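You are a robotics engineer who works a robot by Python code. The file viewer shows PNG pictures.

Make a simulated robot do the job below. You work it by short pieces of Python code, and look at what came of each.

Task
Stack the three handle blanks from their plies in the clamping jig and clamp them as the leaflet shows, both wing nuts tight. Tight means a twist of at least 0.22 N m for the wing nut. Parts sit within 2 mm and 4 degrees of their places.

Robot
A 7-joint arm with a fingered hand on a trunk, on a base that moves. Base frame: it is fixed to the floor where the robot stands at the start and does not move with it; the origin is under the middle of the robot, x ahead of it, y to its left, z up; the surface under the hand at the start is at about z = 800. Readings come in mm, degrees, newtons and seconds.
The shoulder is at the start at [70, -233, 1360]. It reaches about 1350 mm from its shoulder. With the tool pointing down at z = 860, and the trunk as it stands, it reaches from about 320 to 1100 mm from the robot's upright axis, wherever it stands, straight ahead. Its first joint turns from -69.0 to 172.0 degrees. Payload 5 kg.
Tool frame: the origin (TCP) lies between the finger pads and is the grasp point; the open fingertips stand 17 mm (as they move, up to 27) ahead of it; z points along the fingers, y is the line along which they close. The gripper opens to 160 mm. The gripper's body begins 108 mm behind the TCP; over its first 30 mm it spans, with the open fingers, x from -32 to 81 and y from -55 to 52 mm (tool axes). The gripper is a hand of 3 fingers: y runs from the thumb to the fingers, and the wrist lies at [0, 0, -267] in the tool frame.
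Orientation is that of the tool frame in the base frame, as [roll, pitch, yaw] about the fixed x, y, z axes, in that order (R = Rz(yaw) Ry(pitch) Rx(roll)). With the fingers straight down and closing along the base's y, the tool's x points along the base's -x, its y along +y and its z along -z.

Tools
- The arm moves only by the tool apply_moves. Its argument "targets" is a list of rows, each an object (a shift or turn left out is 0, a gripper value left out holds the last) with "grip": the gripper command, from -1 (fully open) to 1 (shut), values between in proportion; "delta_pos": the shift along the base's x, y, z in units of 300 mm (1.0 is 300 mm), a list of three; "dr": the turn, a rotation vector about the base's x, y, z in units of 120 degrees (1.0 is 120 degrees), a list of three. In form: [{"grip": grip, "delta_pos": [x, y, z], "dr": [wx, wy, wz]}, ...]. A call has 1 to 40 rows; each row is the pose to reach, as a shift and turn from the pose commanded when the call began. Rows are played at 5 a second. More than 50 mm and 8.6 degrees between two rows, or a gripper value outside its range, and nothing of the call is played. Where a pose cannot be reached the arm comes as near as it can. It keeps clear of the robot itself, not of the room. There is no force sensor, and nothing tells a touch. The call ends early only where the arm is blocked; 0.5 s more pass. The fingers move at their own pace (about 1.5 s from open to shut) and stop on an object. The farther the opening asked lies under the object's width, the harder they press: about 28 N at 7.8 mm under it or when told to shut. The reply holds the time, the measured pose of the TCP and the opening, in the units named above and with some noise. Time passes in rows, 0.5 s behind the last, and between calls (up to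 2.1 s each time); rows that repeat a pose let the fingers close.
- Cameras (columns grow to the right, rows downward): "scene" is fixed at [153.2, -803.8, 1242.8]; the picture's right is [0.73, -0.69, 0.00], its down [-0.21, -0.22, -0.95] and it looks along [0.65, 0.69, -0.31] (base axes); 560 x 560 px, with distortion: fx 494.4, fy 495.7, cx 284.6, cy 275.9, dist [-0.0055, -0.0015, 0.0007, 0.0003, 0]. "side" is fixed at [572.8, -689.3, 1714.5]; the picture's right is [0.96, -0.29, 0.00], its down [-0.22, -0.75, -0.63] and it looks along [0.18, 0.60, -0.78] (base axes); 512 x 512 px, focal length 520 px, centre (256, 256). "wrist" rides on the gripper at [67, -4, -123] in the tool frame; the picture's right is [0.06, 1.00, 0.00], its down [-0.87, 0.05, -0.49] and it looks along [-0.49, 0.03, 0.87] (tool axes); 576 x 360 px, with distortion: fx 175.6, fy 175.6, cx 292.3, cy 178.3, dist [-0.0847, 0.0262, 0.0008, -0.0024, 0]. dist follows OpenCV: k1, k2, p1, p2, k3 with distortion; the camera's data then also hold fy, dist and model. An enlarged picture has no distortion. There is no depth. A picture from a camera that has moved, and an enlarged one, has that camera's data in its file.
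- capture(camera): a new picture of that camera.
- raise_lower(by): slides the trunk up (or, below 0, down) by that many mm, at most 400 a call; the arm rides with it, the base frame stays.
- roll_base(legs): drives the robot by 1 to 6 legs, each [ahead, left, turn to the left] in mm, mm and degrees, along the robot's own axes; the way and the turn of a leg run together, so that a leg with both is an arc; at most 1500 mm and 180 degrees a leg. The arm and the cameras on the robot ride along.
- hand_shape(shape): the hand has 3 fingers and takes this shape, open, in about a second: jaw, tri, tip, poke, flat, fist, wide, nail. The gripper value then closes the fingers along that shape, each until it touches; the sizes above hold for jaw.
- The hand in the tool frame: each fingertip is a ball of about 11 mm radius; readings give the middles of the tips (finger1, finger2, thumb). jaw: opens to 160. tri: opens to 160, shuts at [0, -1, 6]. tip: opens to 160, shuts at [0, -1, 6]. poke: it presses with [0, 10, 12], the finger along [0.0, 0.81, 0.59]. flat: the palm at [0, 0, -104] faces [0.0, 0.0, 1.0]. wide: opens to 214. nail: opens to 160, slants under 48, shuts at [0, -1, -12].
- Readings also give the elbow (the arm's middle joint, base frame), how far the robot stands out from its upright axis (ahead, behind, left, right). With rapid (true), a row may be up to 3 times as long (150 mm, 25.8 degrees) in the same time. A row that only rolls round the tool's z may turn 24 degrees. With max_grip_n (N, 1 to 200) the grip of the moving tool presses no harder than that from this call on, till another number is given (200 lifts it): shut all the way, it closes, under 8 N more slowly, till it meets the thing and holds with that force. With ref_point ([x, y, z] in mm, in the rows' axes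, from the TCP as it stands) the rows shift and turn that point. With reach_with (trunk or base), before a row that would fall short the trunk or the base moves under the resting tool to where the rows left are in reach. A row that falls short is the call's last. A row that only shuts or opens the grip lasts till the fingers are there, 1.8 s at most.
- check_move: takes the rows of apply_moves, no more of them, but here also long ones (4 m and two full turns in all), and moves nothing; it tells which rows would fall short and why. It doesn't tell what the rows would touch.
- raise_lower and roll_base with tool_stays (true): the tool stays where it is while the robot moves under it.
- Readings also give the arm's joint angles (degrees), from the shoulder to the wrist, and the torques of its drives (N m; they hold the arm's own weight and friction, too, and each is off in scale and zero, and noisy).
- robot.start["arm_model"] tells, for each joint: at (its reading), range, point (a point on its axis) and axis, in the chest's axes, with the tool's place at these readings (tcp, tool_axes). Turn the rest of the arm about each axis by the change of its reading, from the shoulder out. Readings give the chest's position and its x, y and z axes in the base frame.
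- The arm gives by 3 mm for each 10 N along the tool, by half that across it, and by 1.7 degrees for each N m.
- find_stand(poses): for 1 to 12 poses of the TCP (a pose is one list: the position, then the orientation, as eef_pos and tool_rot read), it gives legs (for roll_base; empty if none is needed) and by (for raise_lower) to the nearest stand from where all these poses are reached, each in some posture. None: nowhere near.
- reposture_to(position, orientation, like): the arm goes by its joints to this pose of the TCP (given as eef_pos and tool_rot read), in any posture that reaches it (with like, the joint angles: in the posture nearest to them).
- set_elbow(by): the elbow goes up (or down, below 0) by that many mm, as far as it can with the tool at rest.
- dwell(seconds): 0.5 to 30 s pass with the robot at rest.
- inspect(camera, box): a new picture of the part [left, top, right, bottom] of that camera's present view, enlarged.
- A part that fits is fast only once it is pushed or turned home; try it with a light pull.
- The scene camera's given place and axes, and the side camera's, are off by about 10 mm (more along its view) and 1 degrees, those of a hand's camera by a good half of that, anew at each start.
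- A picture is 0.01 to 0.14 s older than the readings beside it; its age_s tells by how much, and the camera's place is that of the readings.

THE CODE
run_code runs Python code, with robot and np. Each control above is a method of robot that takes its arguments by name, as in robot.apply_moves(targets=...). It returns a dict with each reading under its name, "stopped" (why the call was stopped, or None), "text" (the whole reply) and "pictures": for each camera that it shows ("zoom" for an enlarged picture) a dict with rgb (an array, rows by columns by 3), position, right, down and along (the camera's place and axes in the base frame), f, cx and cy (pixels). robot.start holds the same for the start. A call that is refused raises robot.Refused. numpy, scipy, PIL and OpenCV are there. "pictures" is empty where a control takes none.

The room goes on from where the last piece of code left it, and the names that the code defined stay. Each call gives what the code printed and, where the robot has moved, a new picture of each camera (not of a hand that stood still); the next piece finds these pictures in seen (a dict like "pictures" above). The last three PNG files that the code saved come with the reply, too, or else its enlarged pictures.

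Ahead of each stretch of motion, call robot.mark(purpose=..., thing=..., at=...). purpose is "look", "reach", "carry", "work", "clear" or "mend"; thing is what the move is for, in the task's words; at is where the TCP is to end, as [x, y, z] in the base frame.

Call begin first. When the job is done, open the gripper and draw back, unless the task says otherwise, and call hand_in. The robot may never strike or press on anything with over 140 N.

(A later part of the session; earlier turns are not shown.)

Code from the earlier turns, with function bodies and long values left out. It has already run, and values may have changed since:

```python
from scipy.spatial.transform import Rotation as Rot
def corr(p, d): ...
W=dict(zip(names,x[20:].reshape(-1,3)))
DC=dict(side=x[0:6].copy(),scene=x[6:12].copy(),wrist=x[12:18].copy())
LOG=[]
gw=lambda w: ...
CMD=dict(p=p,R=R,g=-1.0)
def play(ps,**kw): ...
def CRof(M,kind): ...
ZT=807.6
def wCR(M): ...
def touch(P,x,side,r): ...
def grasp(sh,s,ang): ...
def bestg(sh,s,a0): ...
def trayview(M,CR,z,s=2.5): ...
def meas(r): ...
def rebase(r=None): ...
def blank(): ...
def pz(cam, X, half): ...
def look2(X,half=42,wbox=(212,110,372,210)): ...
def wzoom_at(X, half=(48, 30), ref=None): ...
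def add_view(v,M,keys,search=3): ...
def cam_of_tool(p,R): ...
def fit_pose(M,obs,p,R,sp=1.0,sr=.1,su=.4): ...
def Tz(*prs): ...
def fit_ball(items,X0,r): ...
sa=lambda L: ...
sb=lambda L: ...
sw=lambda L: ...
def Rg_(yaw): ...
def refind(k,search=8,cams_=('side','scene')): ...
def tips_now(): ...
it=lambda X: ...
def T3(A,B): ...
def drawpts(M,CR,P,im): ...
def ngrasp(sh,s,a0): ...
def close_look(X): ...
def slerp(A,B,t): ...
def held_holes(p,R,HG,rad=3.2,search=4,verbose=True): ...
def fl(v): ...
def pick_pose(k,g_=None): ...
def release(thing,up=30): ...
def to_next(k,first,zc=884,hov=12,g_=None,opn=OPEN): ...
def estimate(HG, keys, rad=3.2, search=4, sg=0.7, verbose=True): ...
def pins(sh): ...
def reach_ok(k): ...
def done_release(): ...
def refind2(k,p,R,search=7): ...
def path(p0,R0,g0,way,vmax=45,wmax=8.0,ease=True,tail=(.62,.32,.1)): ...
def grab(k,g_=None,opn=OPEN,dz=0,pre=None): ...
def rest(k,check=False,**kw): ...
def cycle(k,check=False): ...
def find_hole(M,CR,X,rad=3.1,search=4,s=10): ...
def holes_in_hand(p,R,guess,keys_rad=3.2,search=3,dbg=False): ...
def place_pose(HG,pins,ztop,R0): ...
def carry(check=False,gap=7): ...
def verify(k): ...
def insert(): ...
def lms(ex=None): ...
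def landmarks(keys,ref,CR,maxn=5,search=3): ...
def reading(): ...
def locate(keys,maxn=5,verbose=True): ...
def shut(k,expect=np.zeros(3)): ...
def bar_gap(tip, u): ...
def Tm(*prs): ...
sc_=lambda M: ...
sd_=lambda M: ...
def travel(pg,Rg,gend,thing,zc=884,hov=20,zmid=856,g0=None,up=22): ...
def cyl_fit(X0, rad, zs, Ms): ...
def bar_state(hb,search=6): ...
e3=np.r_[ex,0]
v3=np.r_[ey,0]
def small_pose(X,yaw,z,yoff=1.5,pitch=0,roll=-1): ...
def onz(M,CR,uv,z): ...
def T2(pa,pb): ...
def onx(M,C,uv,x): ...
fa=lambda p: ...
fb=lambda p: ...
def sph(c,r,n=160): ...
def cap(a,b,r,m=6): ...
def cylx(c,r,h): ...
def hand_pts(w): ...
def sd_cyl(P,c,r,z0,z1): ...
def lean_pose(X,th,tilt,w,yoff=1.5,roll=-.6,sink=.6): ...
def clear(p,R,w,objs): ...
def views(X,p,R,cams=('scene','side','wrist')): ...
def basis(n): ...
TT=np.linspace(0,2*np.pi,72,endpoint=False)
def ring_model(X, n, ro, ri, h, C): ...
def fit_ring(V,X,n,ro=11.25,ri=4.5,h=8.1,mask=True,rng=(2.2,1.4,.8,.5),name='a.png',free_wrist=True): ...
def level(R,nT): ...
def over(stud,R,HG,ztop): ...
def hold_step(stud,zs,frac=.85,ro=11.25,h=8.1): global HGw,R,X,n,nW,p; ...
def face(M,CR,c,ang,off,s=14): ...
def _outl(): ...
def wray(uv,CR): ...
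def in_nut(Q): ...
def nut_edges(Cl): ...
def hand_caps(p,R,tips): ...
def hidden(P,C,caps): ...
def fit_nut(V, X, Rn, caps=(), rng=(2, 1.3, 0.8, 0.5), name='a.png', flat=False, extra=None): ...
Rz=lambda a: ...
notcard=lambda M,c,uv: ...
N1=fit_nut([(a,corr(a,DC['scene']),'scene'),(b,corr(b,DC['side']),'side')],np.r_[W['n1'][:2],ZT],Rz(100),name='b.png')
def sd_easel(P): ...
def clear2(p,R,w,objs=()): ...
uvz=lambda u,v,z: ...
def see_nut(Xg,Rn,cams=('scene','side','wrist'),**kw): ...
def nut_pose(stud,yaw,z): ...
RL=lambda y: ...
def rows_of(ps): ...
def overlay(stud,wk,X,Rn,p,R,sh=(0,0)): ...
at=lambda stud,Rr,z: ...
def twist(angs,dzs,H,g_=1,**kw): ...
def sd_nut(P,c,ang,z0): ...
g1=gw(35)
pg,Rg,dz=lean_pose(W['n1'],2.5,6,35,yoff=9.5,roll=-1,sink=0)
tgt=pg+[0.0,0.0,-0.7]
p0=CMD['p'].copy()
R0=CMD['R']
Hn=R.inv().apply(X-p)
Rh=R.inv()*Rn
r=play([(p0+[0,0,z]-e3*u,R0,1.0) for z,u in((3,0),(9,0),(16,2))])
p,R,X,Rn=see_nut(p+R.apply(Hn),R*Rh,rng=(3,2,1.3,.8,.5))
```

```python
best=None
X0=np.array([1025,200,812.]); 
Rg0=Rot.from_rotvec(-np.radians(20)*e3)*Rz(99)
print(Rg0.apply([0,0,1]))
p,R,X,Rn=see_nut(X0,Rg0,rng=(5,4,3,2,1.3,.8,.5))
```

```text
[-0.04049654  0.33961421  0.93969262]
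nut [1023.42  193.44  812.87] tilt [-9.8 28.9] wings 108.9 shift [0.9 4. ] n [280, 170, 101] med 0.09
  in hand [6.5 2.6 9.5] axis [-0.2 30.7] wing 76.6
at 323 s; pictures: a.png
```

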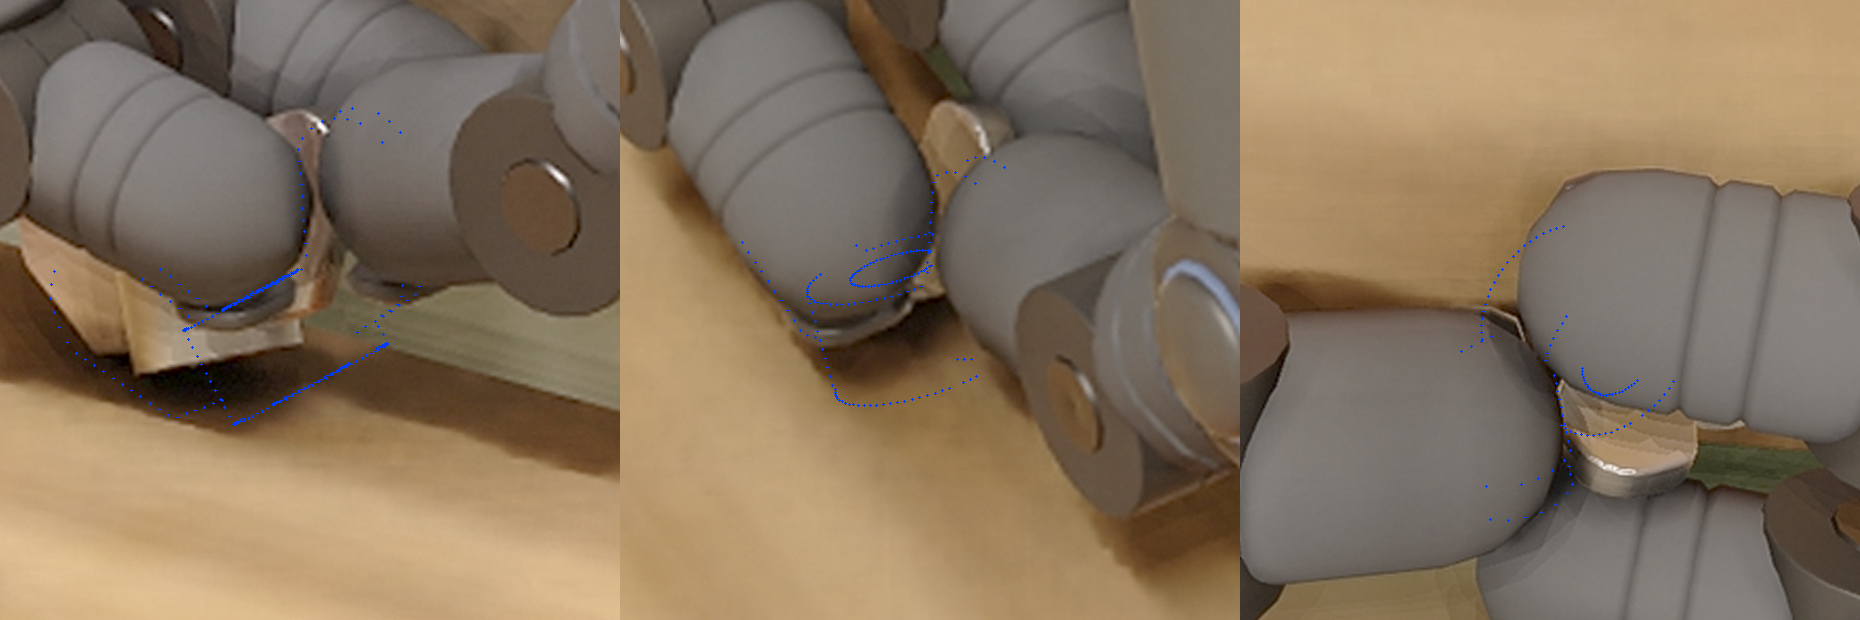

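```python
LOG[-1]['fingertips']=[[15,10,-12],[-15,8,-12],[0,-12,-13]]
p,R,_=reading(); caps=hand_caps(p,R,LOG[-1]['fingertips'])
Xg=np.array([1022,205.8,812.9]); V=[]
for c in('scene','side'): M=pz(c,Xg+[0,0,9],26); V.append((M,corr(M,DC[c]),c))
V.append((wzoom_at(Xg+[0,0,9],half=(64,48)),cam_of_tool(p,R),'wrist'))
for du,nm in((0,'a.png'),(5,'b.png')):
    X,Rn=fit_nut(V,Xg+du*np.array([.62,.72,-.3]),Rot.from_rotvec(-np.radians(18)*e3+np.radians(5)*v3)*Rz(97),caps=caps,rng=(3,2,1.3,.8,.5),name=nm)
    Pn=X+Rn.apply(np.vstack([np.c_[9*np.cos(TT),9*np.sin(TT),0*TT],[[16,0,3.3],[-16,0,3.3]]])); print('lowest',Pn[:,2].min()-ZT)
```

```text
nut [1020.93  204.96  813.32] tilt [ 3.9 20.6] wings 97.2 shift [ 1.  -0.6] n [212, 51, 23] med 0.03
lowest 2.4232559040062824
nut [1024.84  209.39  811.36] tilt [ 4.3 20.9] wings 98.0 shift [ 1.2 -0.3] n [211, 37, 36] med 0.03
lowest 0.4054976476003276
at 323 s; pictures: a.png, b.png
```

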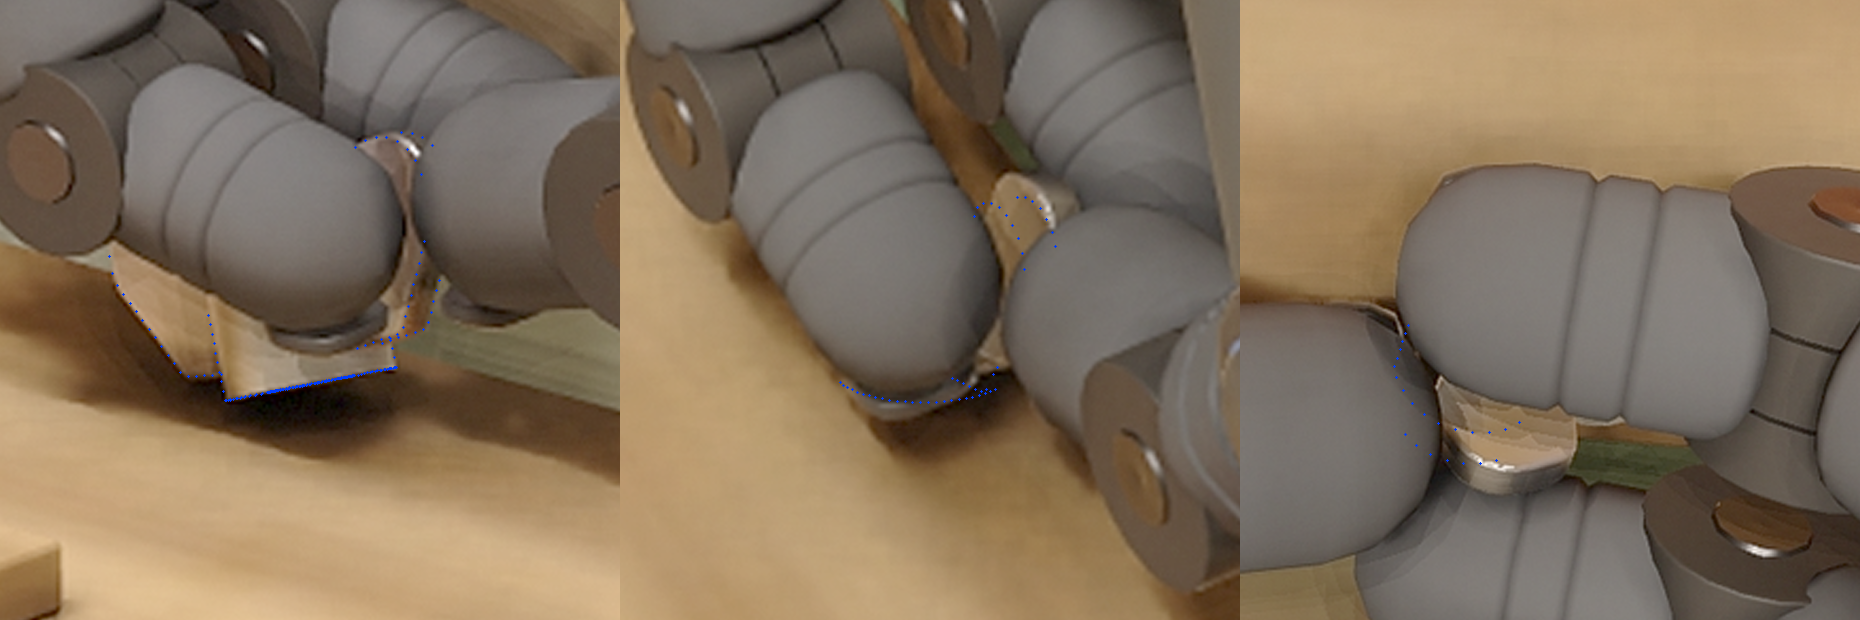

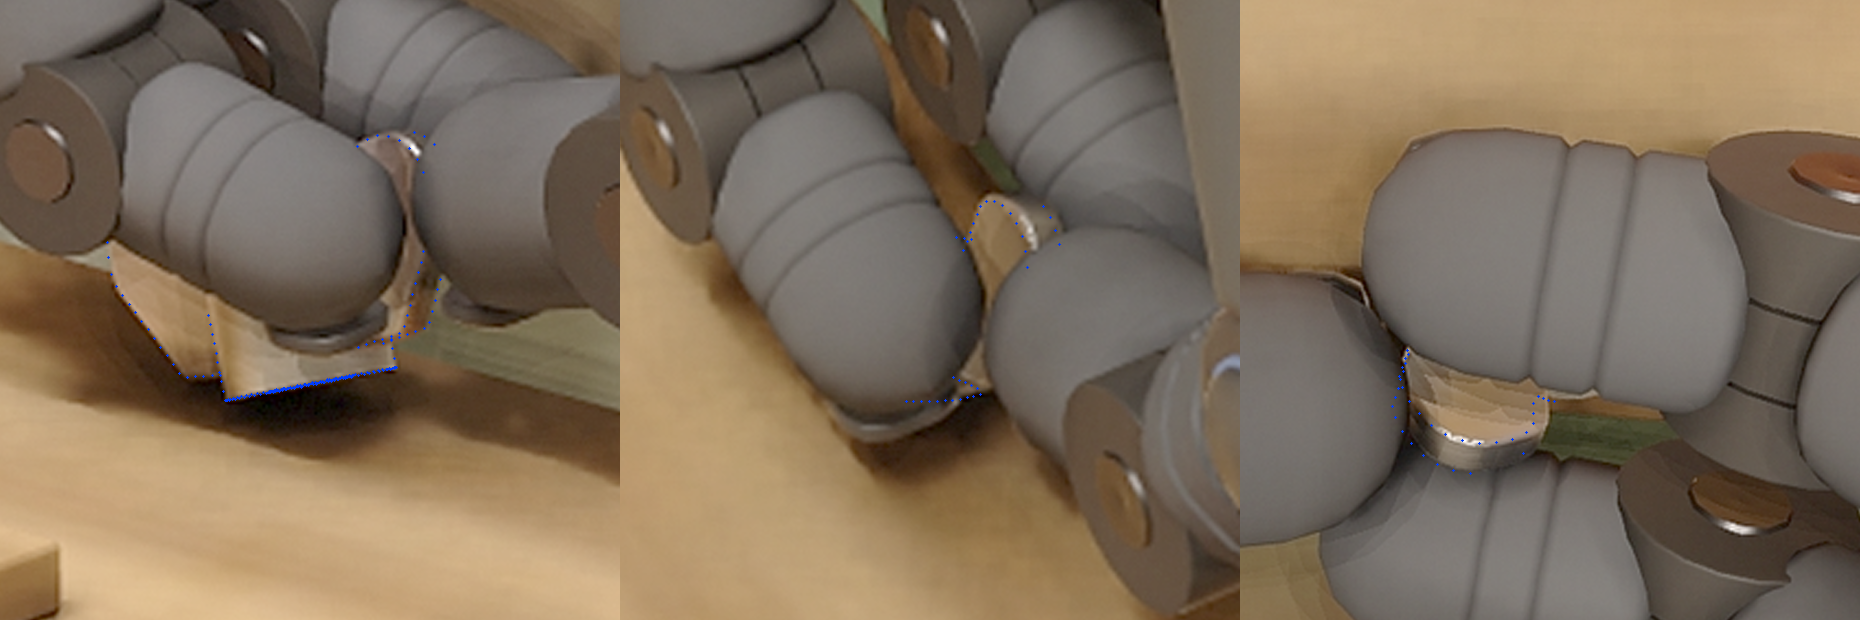

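```python
robot.mark(purpose='mend',thing='wing nut',at=fl(CMD['p']-[0,0,4]))
p0=CMD['p'].copy(); R0=CMD['R']
r=play([(p0-[0,0,2.5],R0,1.0),(p0-[0,0,4.5],R0,1.0),(p0-[0,0,4.5],R0,gw(42))]); print(r['fingertips'],r['joint torques'])
p,R,X,Rn=see_nut(np.array([1025,209.,ZT]),Rz(98),rng=(4,3,2,1.3,.8,.5))
```

```text
t 324.1 pos [1029.6, 191.0, 819.8] rot [179.2, 6.1, -170.8] err [-1.5  0.3  1.5] [ 0.08 -0.09 -0.11] w 46.3 stopped None
[[15.4, 31.7, -12.8], [-14.4, 31.5, -11.9], [0.7, -33.2, -12.6]] [59.62, 1.51, 16.79, -3.09, -0.01, -0.36, 0.13]
nut [1025.93  213.    807.72] tilt [-0.1  0.7] wings 97.8 shift [-1.3 -0.3] n [240, 244, 215] med 0.04
  in hand [ 2.1 22.2 12.3] axis [-6.2  1.4] wing 91.4
at 324 s; pictures: scene, wrist, side, a.png
```

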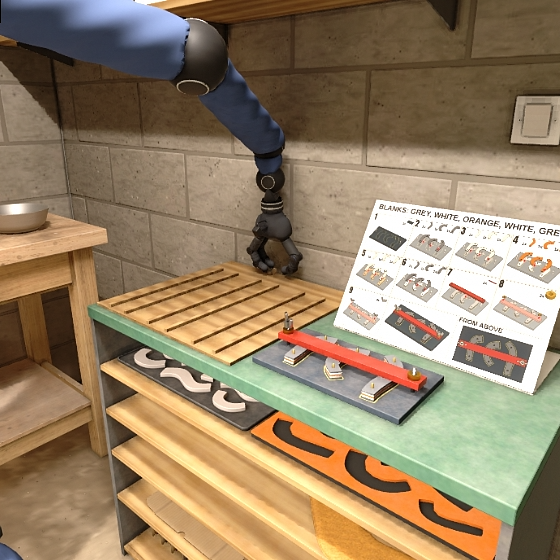

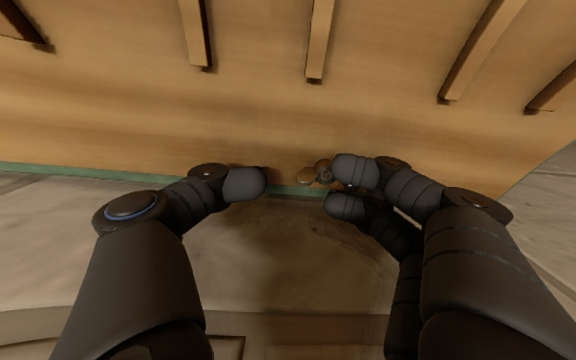

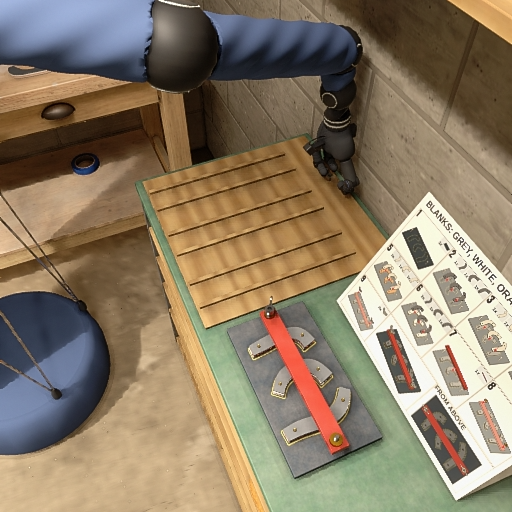

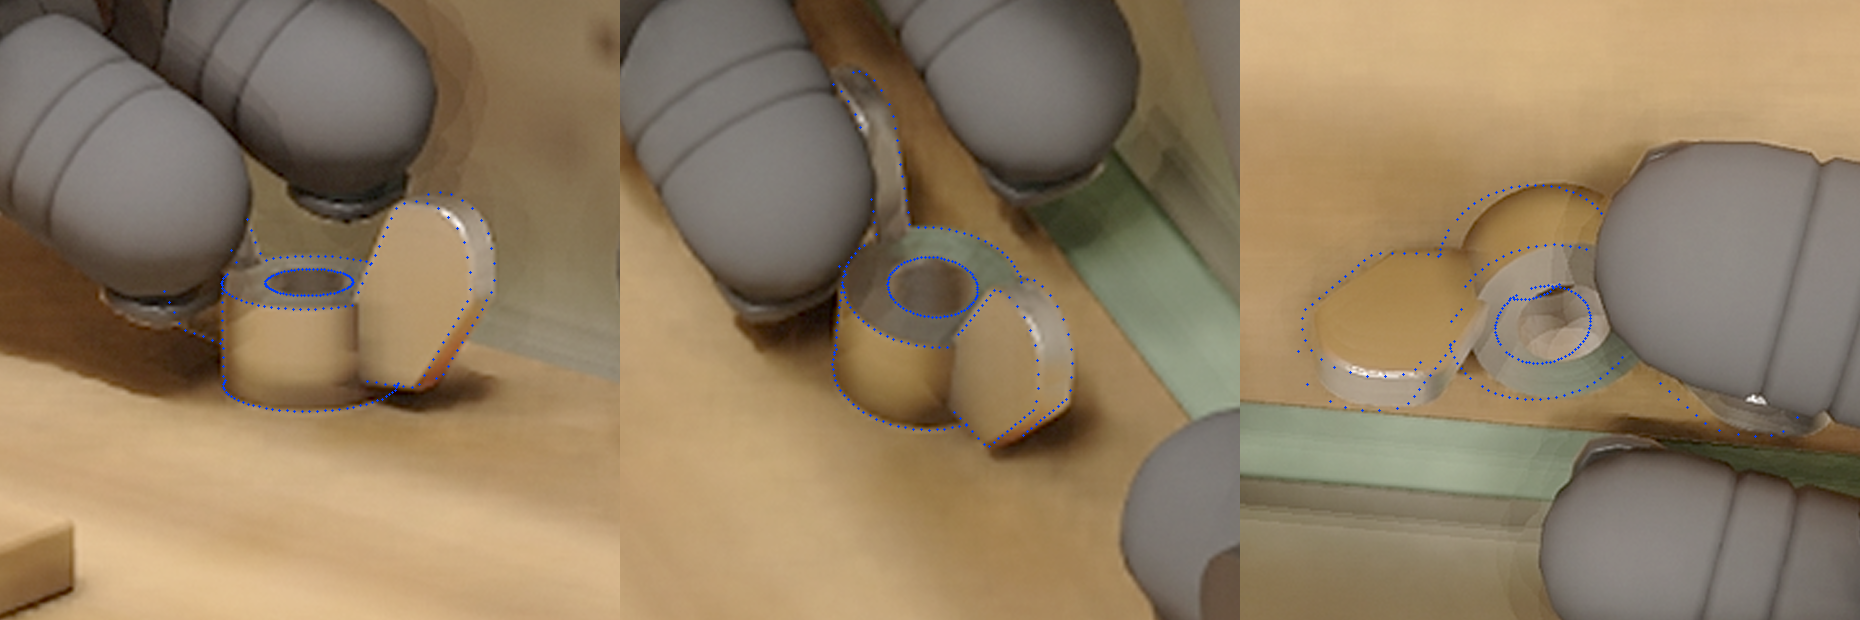

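```python
N1=(X,Rn); W['n1']=np.r_[X[:2],818.65]
CMD.update(p=p,R=R); R0=R; g0=CMD['g']; fb=np.array([-14.6,31.6,-12.]); c=np.r_[X[:2],ZT]
def ball(du,dv,h): return (c+du*e3+dv*v3+[0,0,h]-R0.apply(fb),R0,g0)
ps=[ball(14.8,17,20.5),ball(14.5,20,15)]
for i,psi in enumerate((-22,-7,8,23,38,50,58)):
    s_=(psi+33)/91; ps.append(ball(-23*np.sin(np.radians(psi))-2.5*s_,23*np.cos(np.radians(psi))-1.2*s_**2,14.5))
print([clear2(p_,R_,42,['n1']) for p_,R_,_ in ps[:3]],ps[-1][0])
robot.mark(purpose='mend',thing='wing nut',at=fl(ps[-1][0]))
r=play(ps); print(r['fingertips'],r['joint torques'])
p,R,X,Rn=see_nut(N1[0]-e3*2.5-v3,Rz(184),rng=(5,4,3,2,1.3,.8,.5))
```

```text
[{'wall': 8.0, 'n1': 1.5, 'easel': 250.2}, {'wall': 8.3, 'n1': 1.6, 'easel': 253.8}, {'wall': 14.5, 'n1': -1.7, 'easel': 253.2}] [994.82723943 188.14809773 808.21261532]
t 326.4 pos [995.0, 189.9, 809.1] rot [179.1, 6.1, -170.8] err [0.2 1.8 0.9] [ 0.17  0.09 -0.04] w 42.3 stopped None
[[15.4, 33.6, -12.2], [-15.3, 31.5, -12.1], [0.7, -33.2, -12.6]] [54.3, 2.42, 13.99, -1.05, -1.05, -0.36, -0.04]
nut [1029.75  220.42  802.02] tilt [ 4.6 -0.8] wings -171.2 shift [-5.3 -1.1] n [214, 41, 233] med 0.12
  in hand [-38.5  23.9  11.3] axis [-10.5  -0.7] wing 0.6
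at 326 s; pictures: scene, wrist, side, a.png
```

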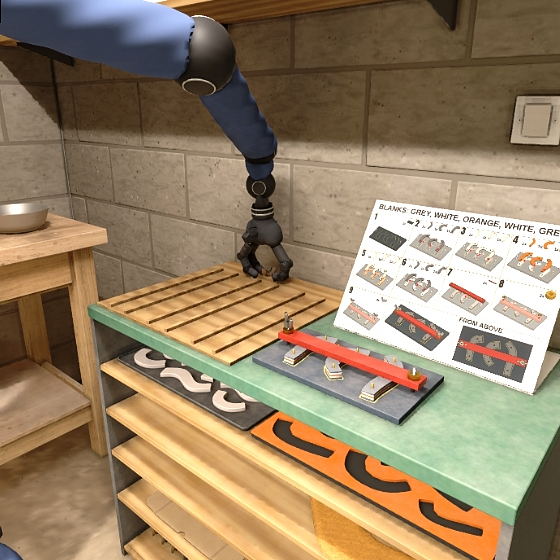

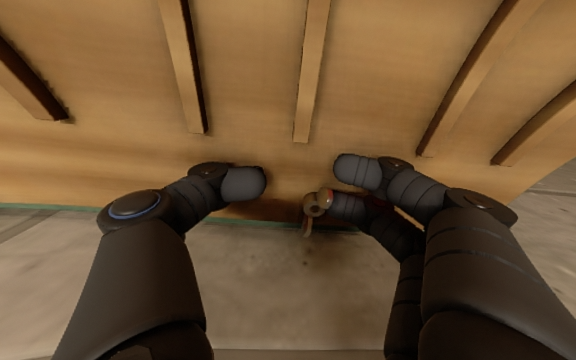

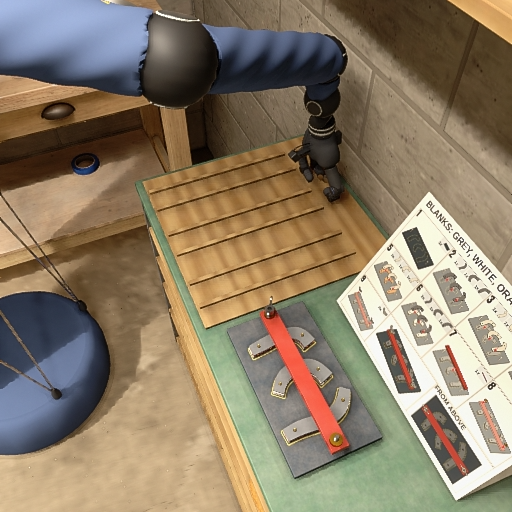

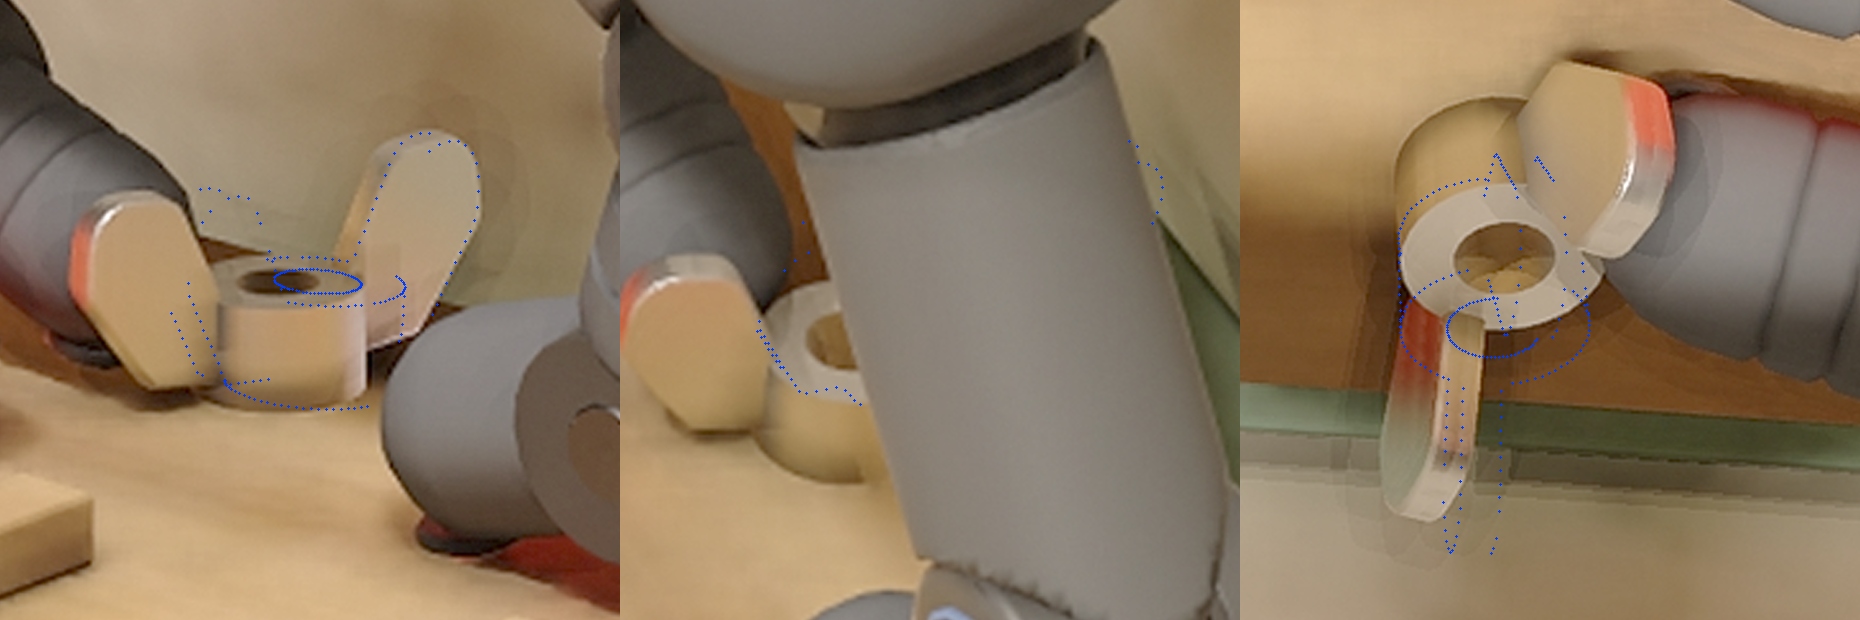

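```python
p,R,_=reading(); caps=hand_caps(p,R,LOG[-1]['fingertips'])
M=pz('scene',N1[0]+[0,0,9],26); h=find_hole(M,corr(M,DC['scene']),np.array([1015,209,818.65]),rad=4.45,search=7); print(h)
Mw=wzoom_at(np.array([1016,210,818.65])); hw=find_hole(Mw,cam_of_tool(p,R),np.array([1016,210,818.65]),rad=4.45,search=7); print(hw)
p,R,X,Rn=see_nut(np.r_[(hw or h)['X'][:2],ZT],Rz(167),rng=(3,2,1.3,.8,.5))
```

```text
{'X': array([1016.03774796,  210.06763163,  818.65      ]), 'uv': array([269.98443337, 288.23380391]), 'r': np.float64(4.513625024755028), 'e': 0.11202189398520801, 'n': 60, 'sc': np.float32(0.196027)}
{'X': array([1015.70295879,  210.46021071,  818.65      ]), 'uv': array([294.70424733, 176.58515348]), 'r': np.float64(4.3938400494685474), 'e': 0.006572771369842023, 'n': 60, 'sc': np.float32(0.13607168)}
nut [1016.1   209.68  807.75] tilt [-0.7  0.8] wings 171.1 shift [ 0.7 -0.2] n [279, 130, 258] med 0.03
  in hand [-24.   15.6   3.9] axis [-5.5  1.7] wing 18.2
at 326 s; pictures: a.png
```

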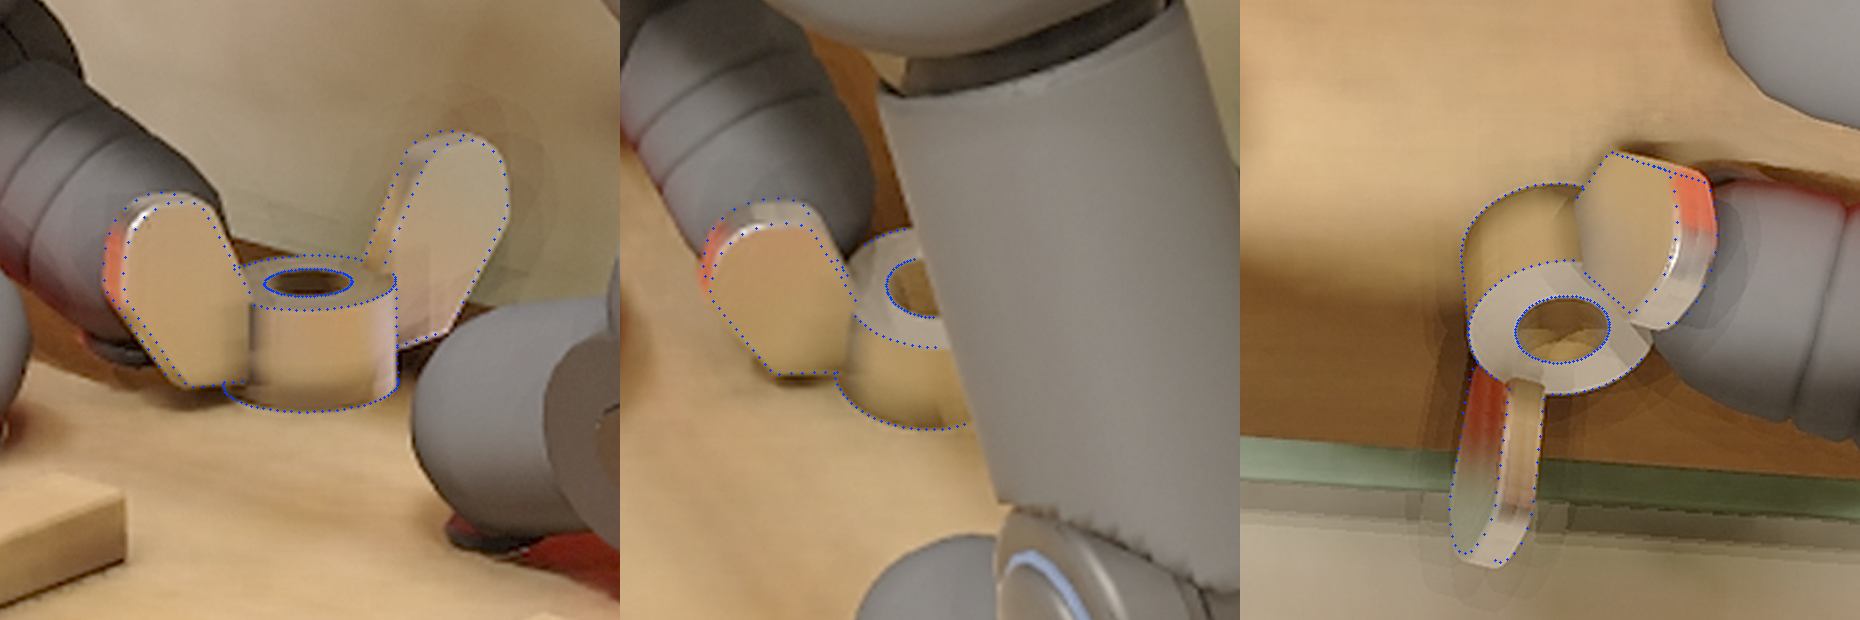

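```python
N1=(X,Rn); W['n1']=np.r_[X[:2],818.65]
def clr(p_,R_,w):
    o=clear(p_,R_,w,[]); P=p_+R_.apply(np.vstack(list(hand_pts(w).values()))); o['nut']=round(float(sd_nut(P,W['n1'],171.1,ZT).min()),1); return o
for tilt in(2.5,3,3.5,4):
    pg,Rg,dz=lean_pose(W['n1'],-15.7,tilt,24,yoff=2.0,roll=-3,sink=0); print(tilt,pg.round(1),dz,clr(pg,Rg,24))
pg,Rg,dz=lean_pose(W['n1'],-15.7,3.5,24,yoff=2.0,roll=-3,sink=0)
CMD.update(p=p,R=R); p0=p; g0=CMD['g']
ps=[(p0+v3*4+e3*3,slerp(R,Rg,.15),g0),(p0*.6+pg*.4+v3*2+[0,0,1.5],slerp(R,Rg,.52),gw(36)),(p0*.2+pg*.8+[0,0,1],slerp(R,Rg,.85),gw(28)),(pg-e3*1.0,Rg,gw(24)),(pg-e3*1.0-[0,0,.6],Rg,gw(24))]
print([clr(p_,R_,80*(1-g_)) for p_,R_,g_ in ps])
```

```text
2.5 [1016.2  208.1  807.2] [1.6 2.9 0. ] {'wall': 9.4, 'nut': 6.0}
3 [1016.2  208.1  807.3] [1.6 3.1 0. ] {'wall': 11.7, 'nut': 6.0}
3.5 [1016.3  208.1  807.3] [1.5 3.3 0. ] {'wall': 12.3, 'nut': 6.0}
4 [1016.3  208.1  807.4] [1.5 3.5 0. ] {'wall': 12.8, 'nut': 6.0}
[{'wall': 41.4, 'nut': 1.4}, {'wall': 32.0, 'nut': 0.1}, {'wall': 19.8, 'nut': 2.9}, {'wall': 13.3, 'nut': 5.4}, {'wall': 13.3, 'nut': 5.3}]
at 326 s; pictures: none, as the robot has not moved
```

```python
pg,Rg,dz=lean_pose(W['n1'],-15.7,2.5,24,yoff=2.0,roll=-1.7,sink=0); print(pg,dz,clr(pg,Rg,24))
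ps=[(p0+v3*6+e3*2,slerp(R,Rg,.15),g0),(p0*.6+pg*.4+v3*5+[0,0,1.5],slerp(R,Rg,.52),gw(37)),(p0*.2+pg*.8+v3*2+[0,0,1],slerp(R,Rg,.85),gw(29)),(pg-e3*1.0,Rg,gw(24)),(pg-e3*1.0-[0,0,.6],Rg,gw(24))]
print([clr(p_,R_,80*(1-g_)) for p_,R_,g_ in ps])
robot.mark(purpose='reach',thing='wing nut',at=fl(pg))
r=play(ps); print(r['fingertips'],r['joint torques'])
p,R,X,Rn=see_nut(*N1)
```

```text
[1016.12776197  207.94819757  806.7900752 ] [0.7 2.  0. ] {'wall': 7.9, 'nut': 5.8}
[{'wall': 41.9, 'nut': 3.6}, {'wall': 29.0, 'nut': 3.4}, {'wall': 14.8, 'nut': 4.5}, {'wall': 8.9, 'nut': 5.5}, {'wall': 8.9, 'nut': 5.5}]
t 327.9 pos [1015.4, 205.3, 806.8] rot [177.8, 2.3, 170.9] err [ 0.3 -2.5  0.6] [-0.16  0.13 -0.19] w 28.9 stopped None
[[15.2, 24.4, -13.0], [-15.4, 24.3, -12.9], [-0.1, -23.4, -15.3]] [56.08, -1.07, 15.06, -0.5, 0.28, -0.09, 0.13]
nut [1015.99  209.8   807.64] tilt [0.2 0.7] wings 171.8 shift [ 0.4 -0.1] n [217, 160, 293] med 0.03
  in hand [ 0.8  4.1 -1.8] axis [-2.4  2.9] wing -0.8
at 328 s; pictures: scene, wrist, side, a.png
```

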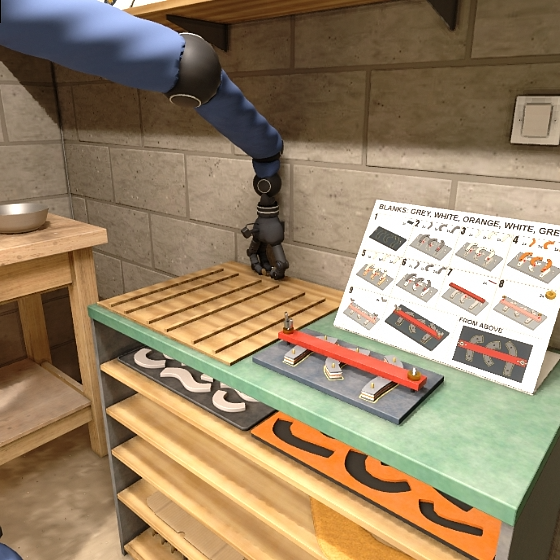

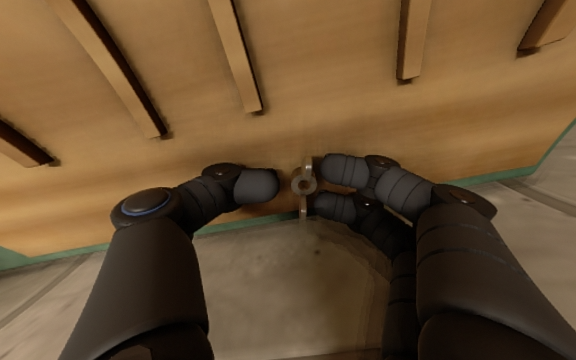

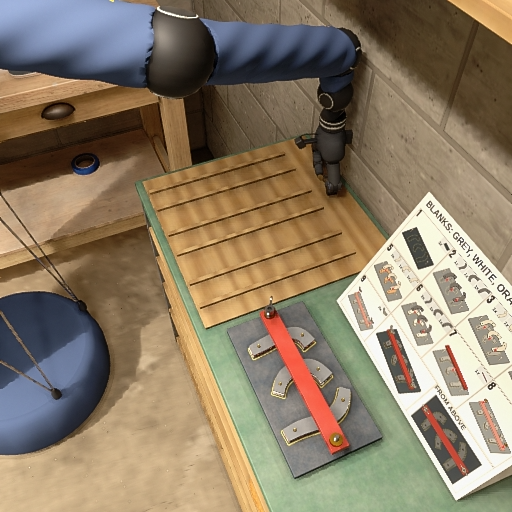

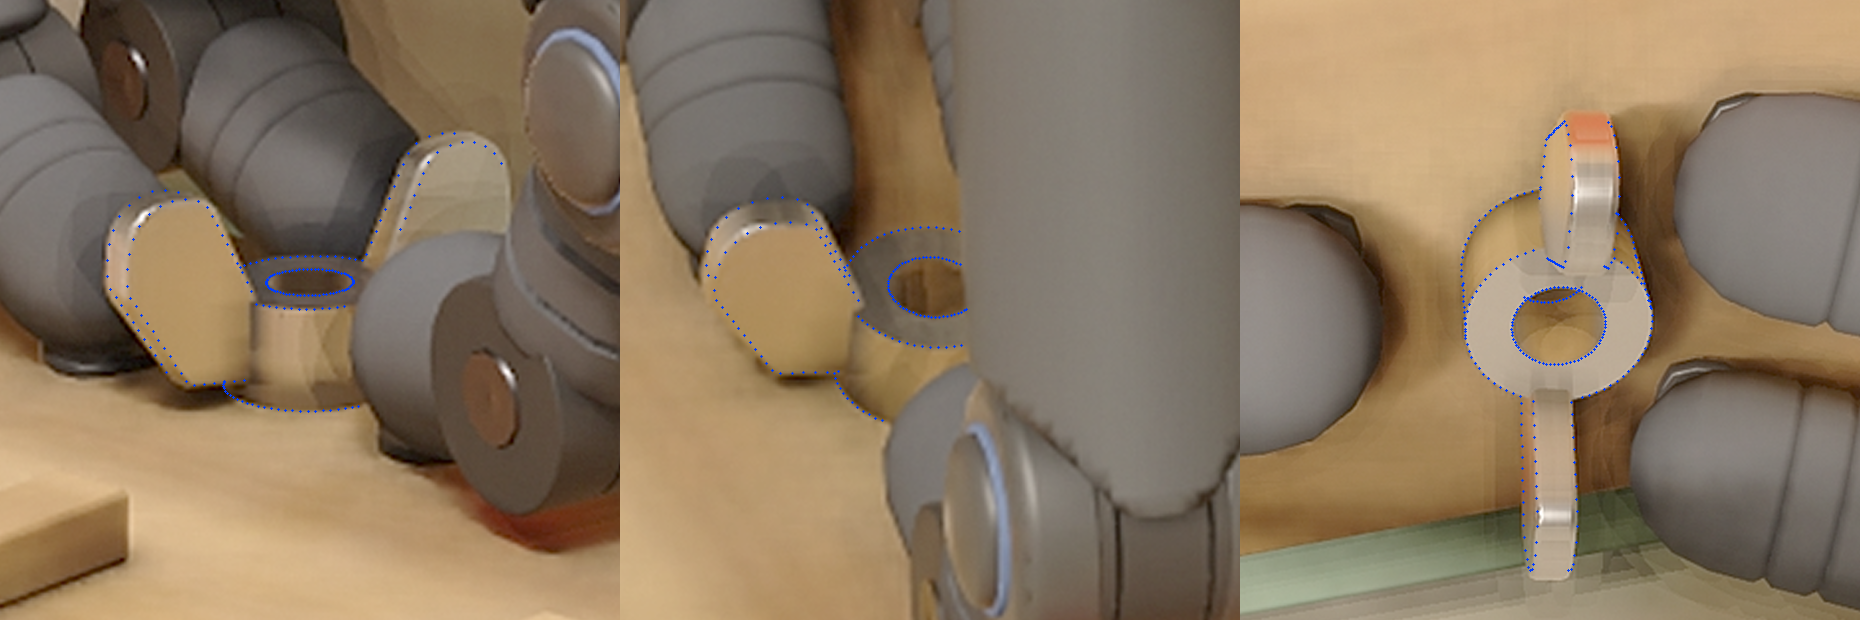

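```python
p0=CMD['p'].copy(); R0=CMD['R']
r=play([(p0+[0,.8,.3],R0,gw(16)),(p0+[0,.8,.3],R0,1.0)],max_grip_n=8); print(r['fingertips'],r['joint torques'])
p,R,X,Rn=see_nut(X,Rn,rng=(3,2,1.3,.8,.5))
```

```text
t 328.8 pos [1016.0, 206.9, 806.1] rot [177.7, 2.4, 171.1] err [ 0.9 -1.7 -0.4] [-0.07  0.02  0.01] w 19.2 stopped None
[[15.0, 18.0, -13.6], [-15.0, 18.7, -13.3], [-0.3, -18.6, -15.2]] [57.46, 0.43, 14.43, -1.12, 0.23, -0.26, 0.0]
nut [1015.92  209.63  807.69] tilt [0.4 0.9] wings 171.7 shift [ 0.6 -0.3] n [156, 129, 279] med 0.02
  in hand [ 0.1  2.6 -1.9] axis [-2.7  3.2] wing -0.5
at 329 s; pictures: scene, wrist, side, a.png
```

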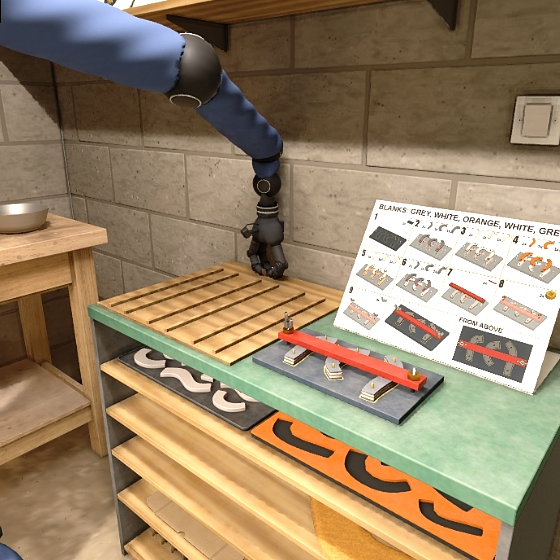

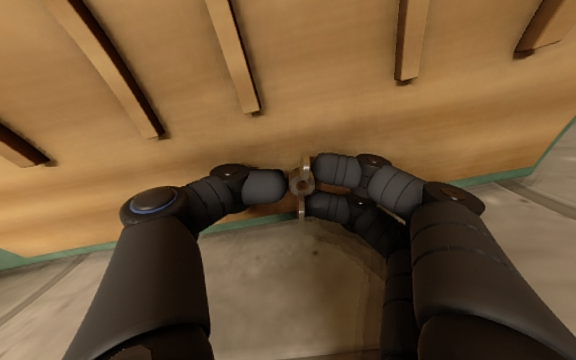

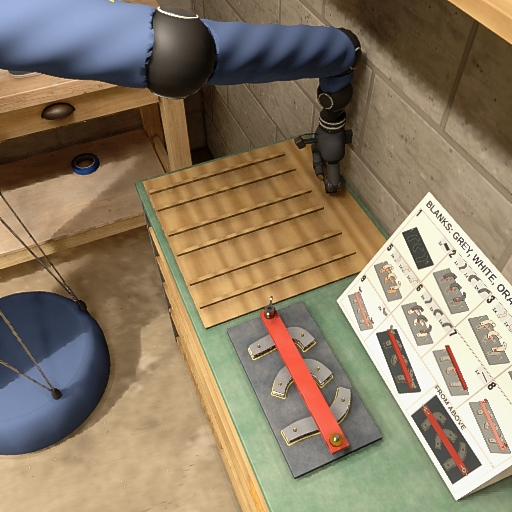

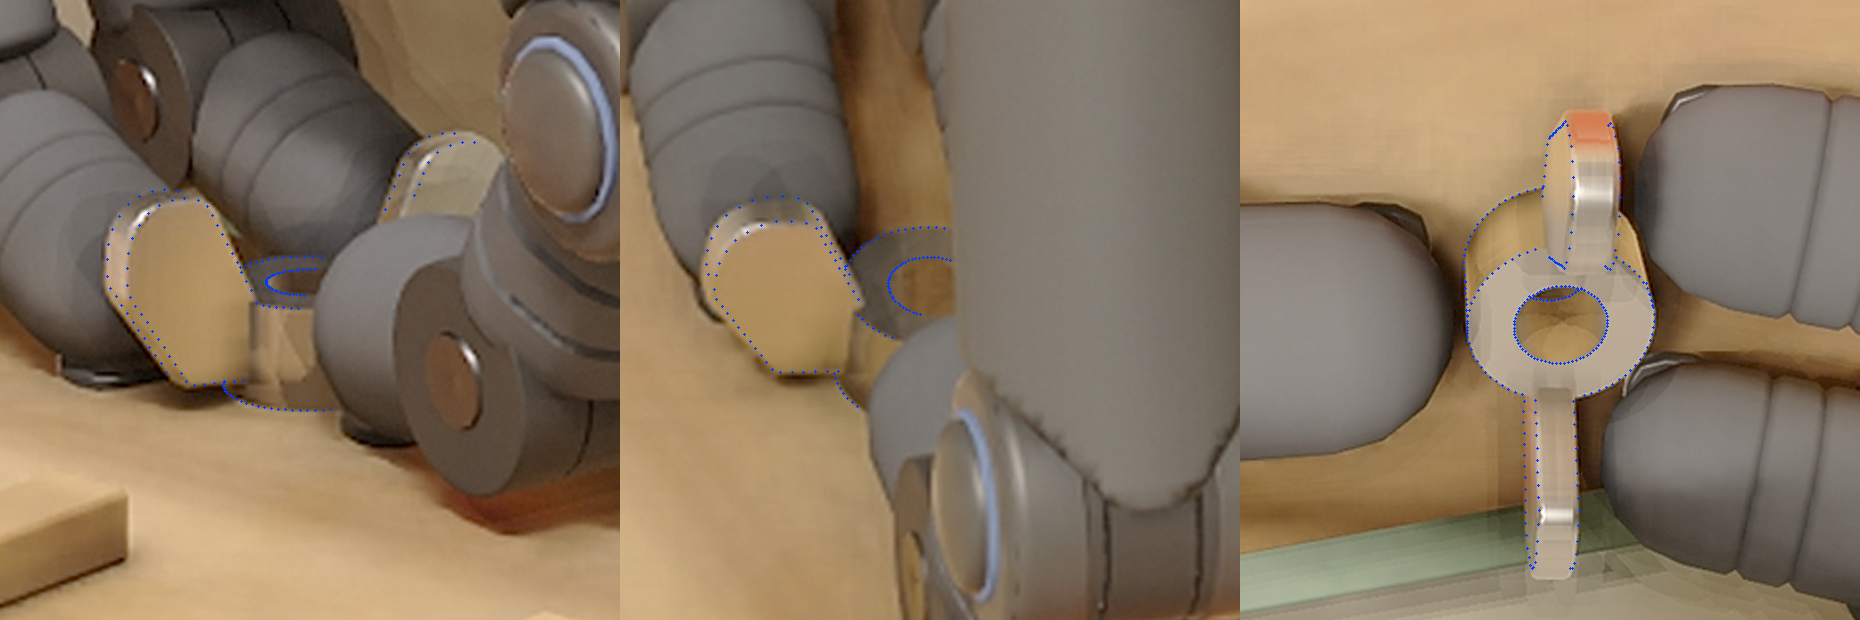

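```python
r=play([(CMD['p']+[0,0,z],CMD['R'],1.0) for z in(.3,.6,1.0)]); print(r['fingertips'],r['joint torques'])
p,R,X,Rn=see_nut(X,Rn,rng=(3,2,1.3,.8,.5))
```

```text
t 330.5 pos [1015.3, 206.8, 805.6] rot [177.5, 2.4, 171.1] err [ 0.2 -1.8 -1.9] [ 0.12 -0.01  0.02] w 10.5 stopped None
[[15.4, 15.3, -13.3], [-14.6, 15.1, -11.5], [-0.1, -15.0, -14.9]] [58.52, 2.49, 15.81, -1.55, -0.45, -0.26, 0.15]
nut [1016.34  210.37  807.69] tilt [0.5 0.4] wings 171.5 shift [ 0.6 -1.1] n [124, 110, 225] med 0.02
  in hand [-0.7  3.4 -1.8] axis [-2.9  2.9] wing -0.3
at 331 s; pictures: scene, wrist, side, a.png
```

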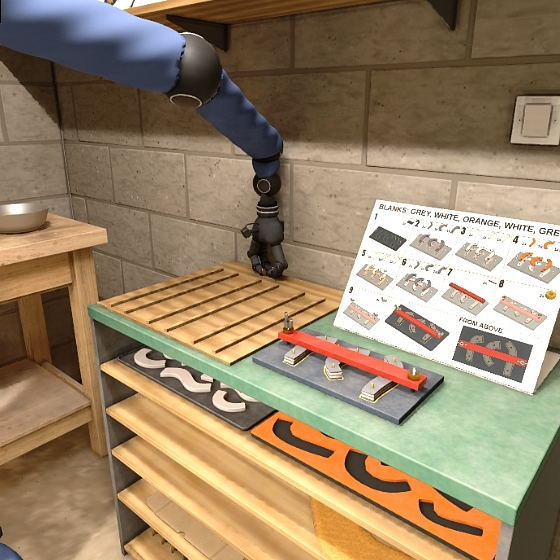

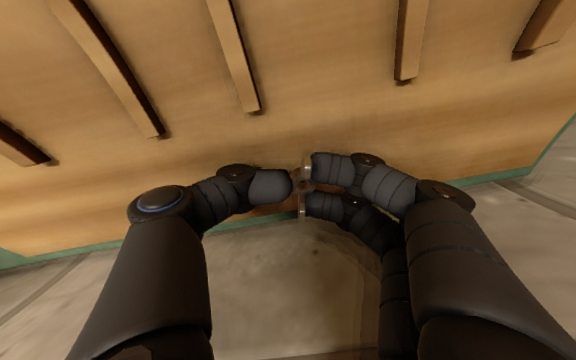

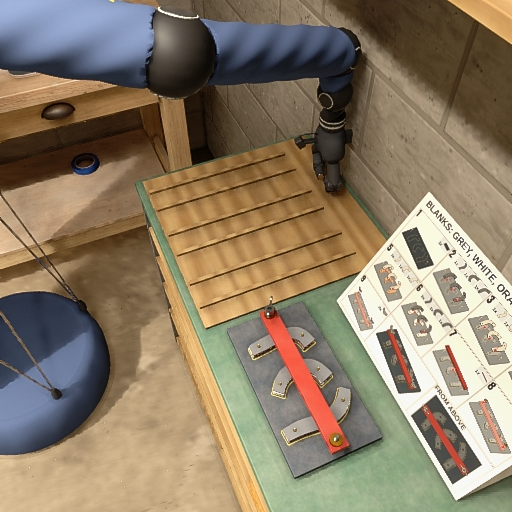

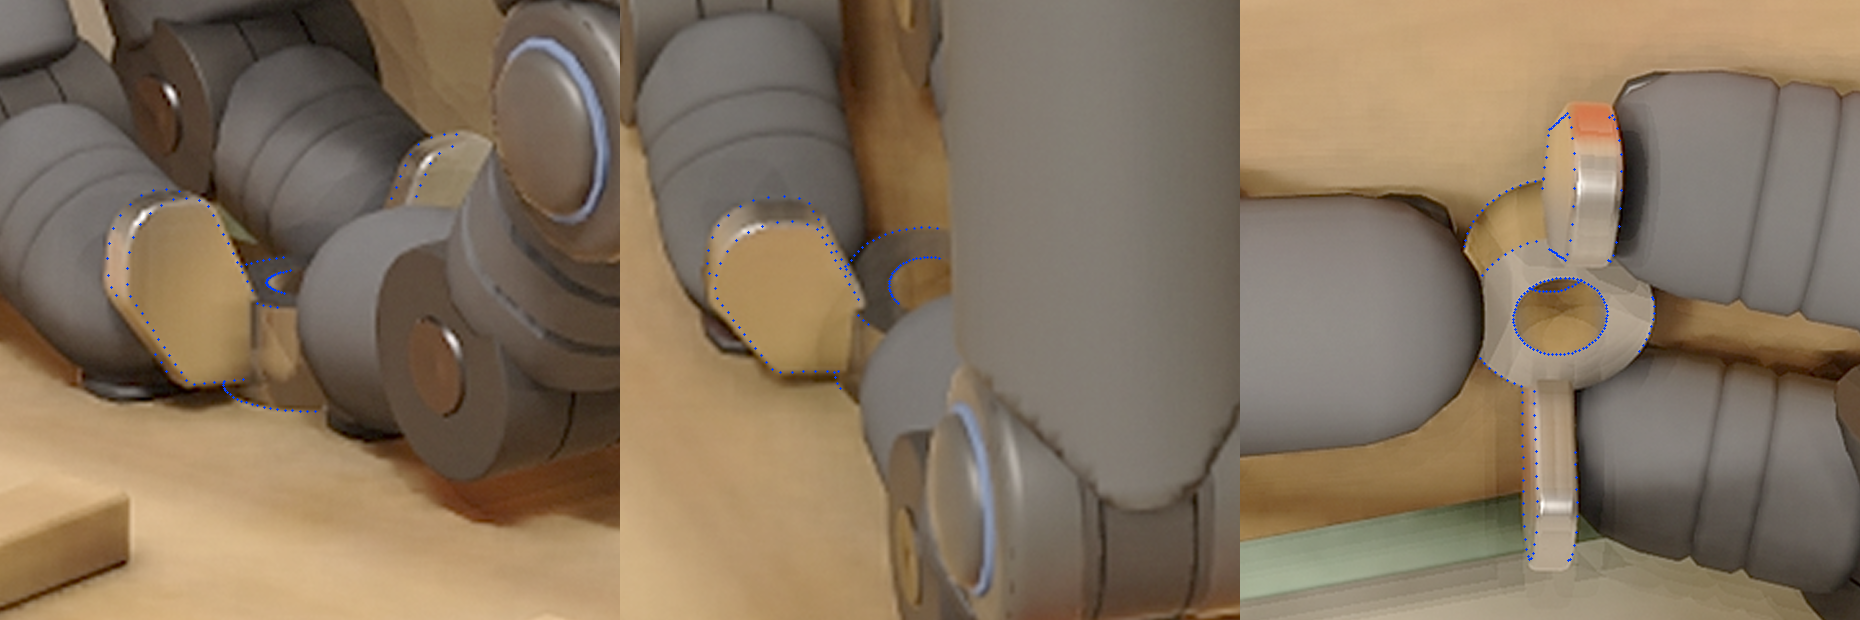

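```python
robot.mark(purpose='carry',thing='wing nut',at=[783.7,-422.6,852])
p0=CMD['p'].copy(); R0=CMD['R']; Hn=R.inv().apply(X-p); Rh=R.inv()*Rn
r=play([(p0+[0,0,z]-e3*u,R0,1.0) for z,u in((3,0),(9,0),(17,2))])
print(r['fingertips'])
p,R,_=reading()
p,R,X,Rn=see_nut(p+R.apply(Hn),R*Rh,rng=(3,2,1.3,.8,.5))
```

```text
t 331.5 pos [1015.1, 205.1, 823.7] rot [177.6, 2.6, 171.1] err [ 2.  -3.3 -0.8] [-0.01 -0.19  0.02] w 10.3 stopped None
[[15.4, 15.3, -13.3], [-14.6, 15.1, -11.5], [-0.1, -15.0, -14.9]]
nut [1014.78  209.15  826.02] tilt [0.7 0.4] wings 171.6 shift [-0.1 -0.2] n [130, 113, 225] med 0.03
  in hand [ 0.2  4.1 -1.2] axis [-3.1  2.9] wing -0.3
at 332 s; pictures: scene, wrist, side, a.png
```

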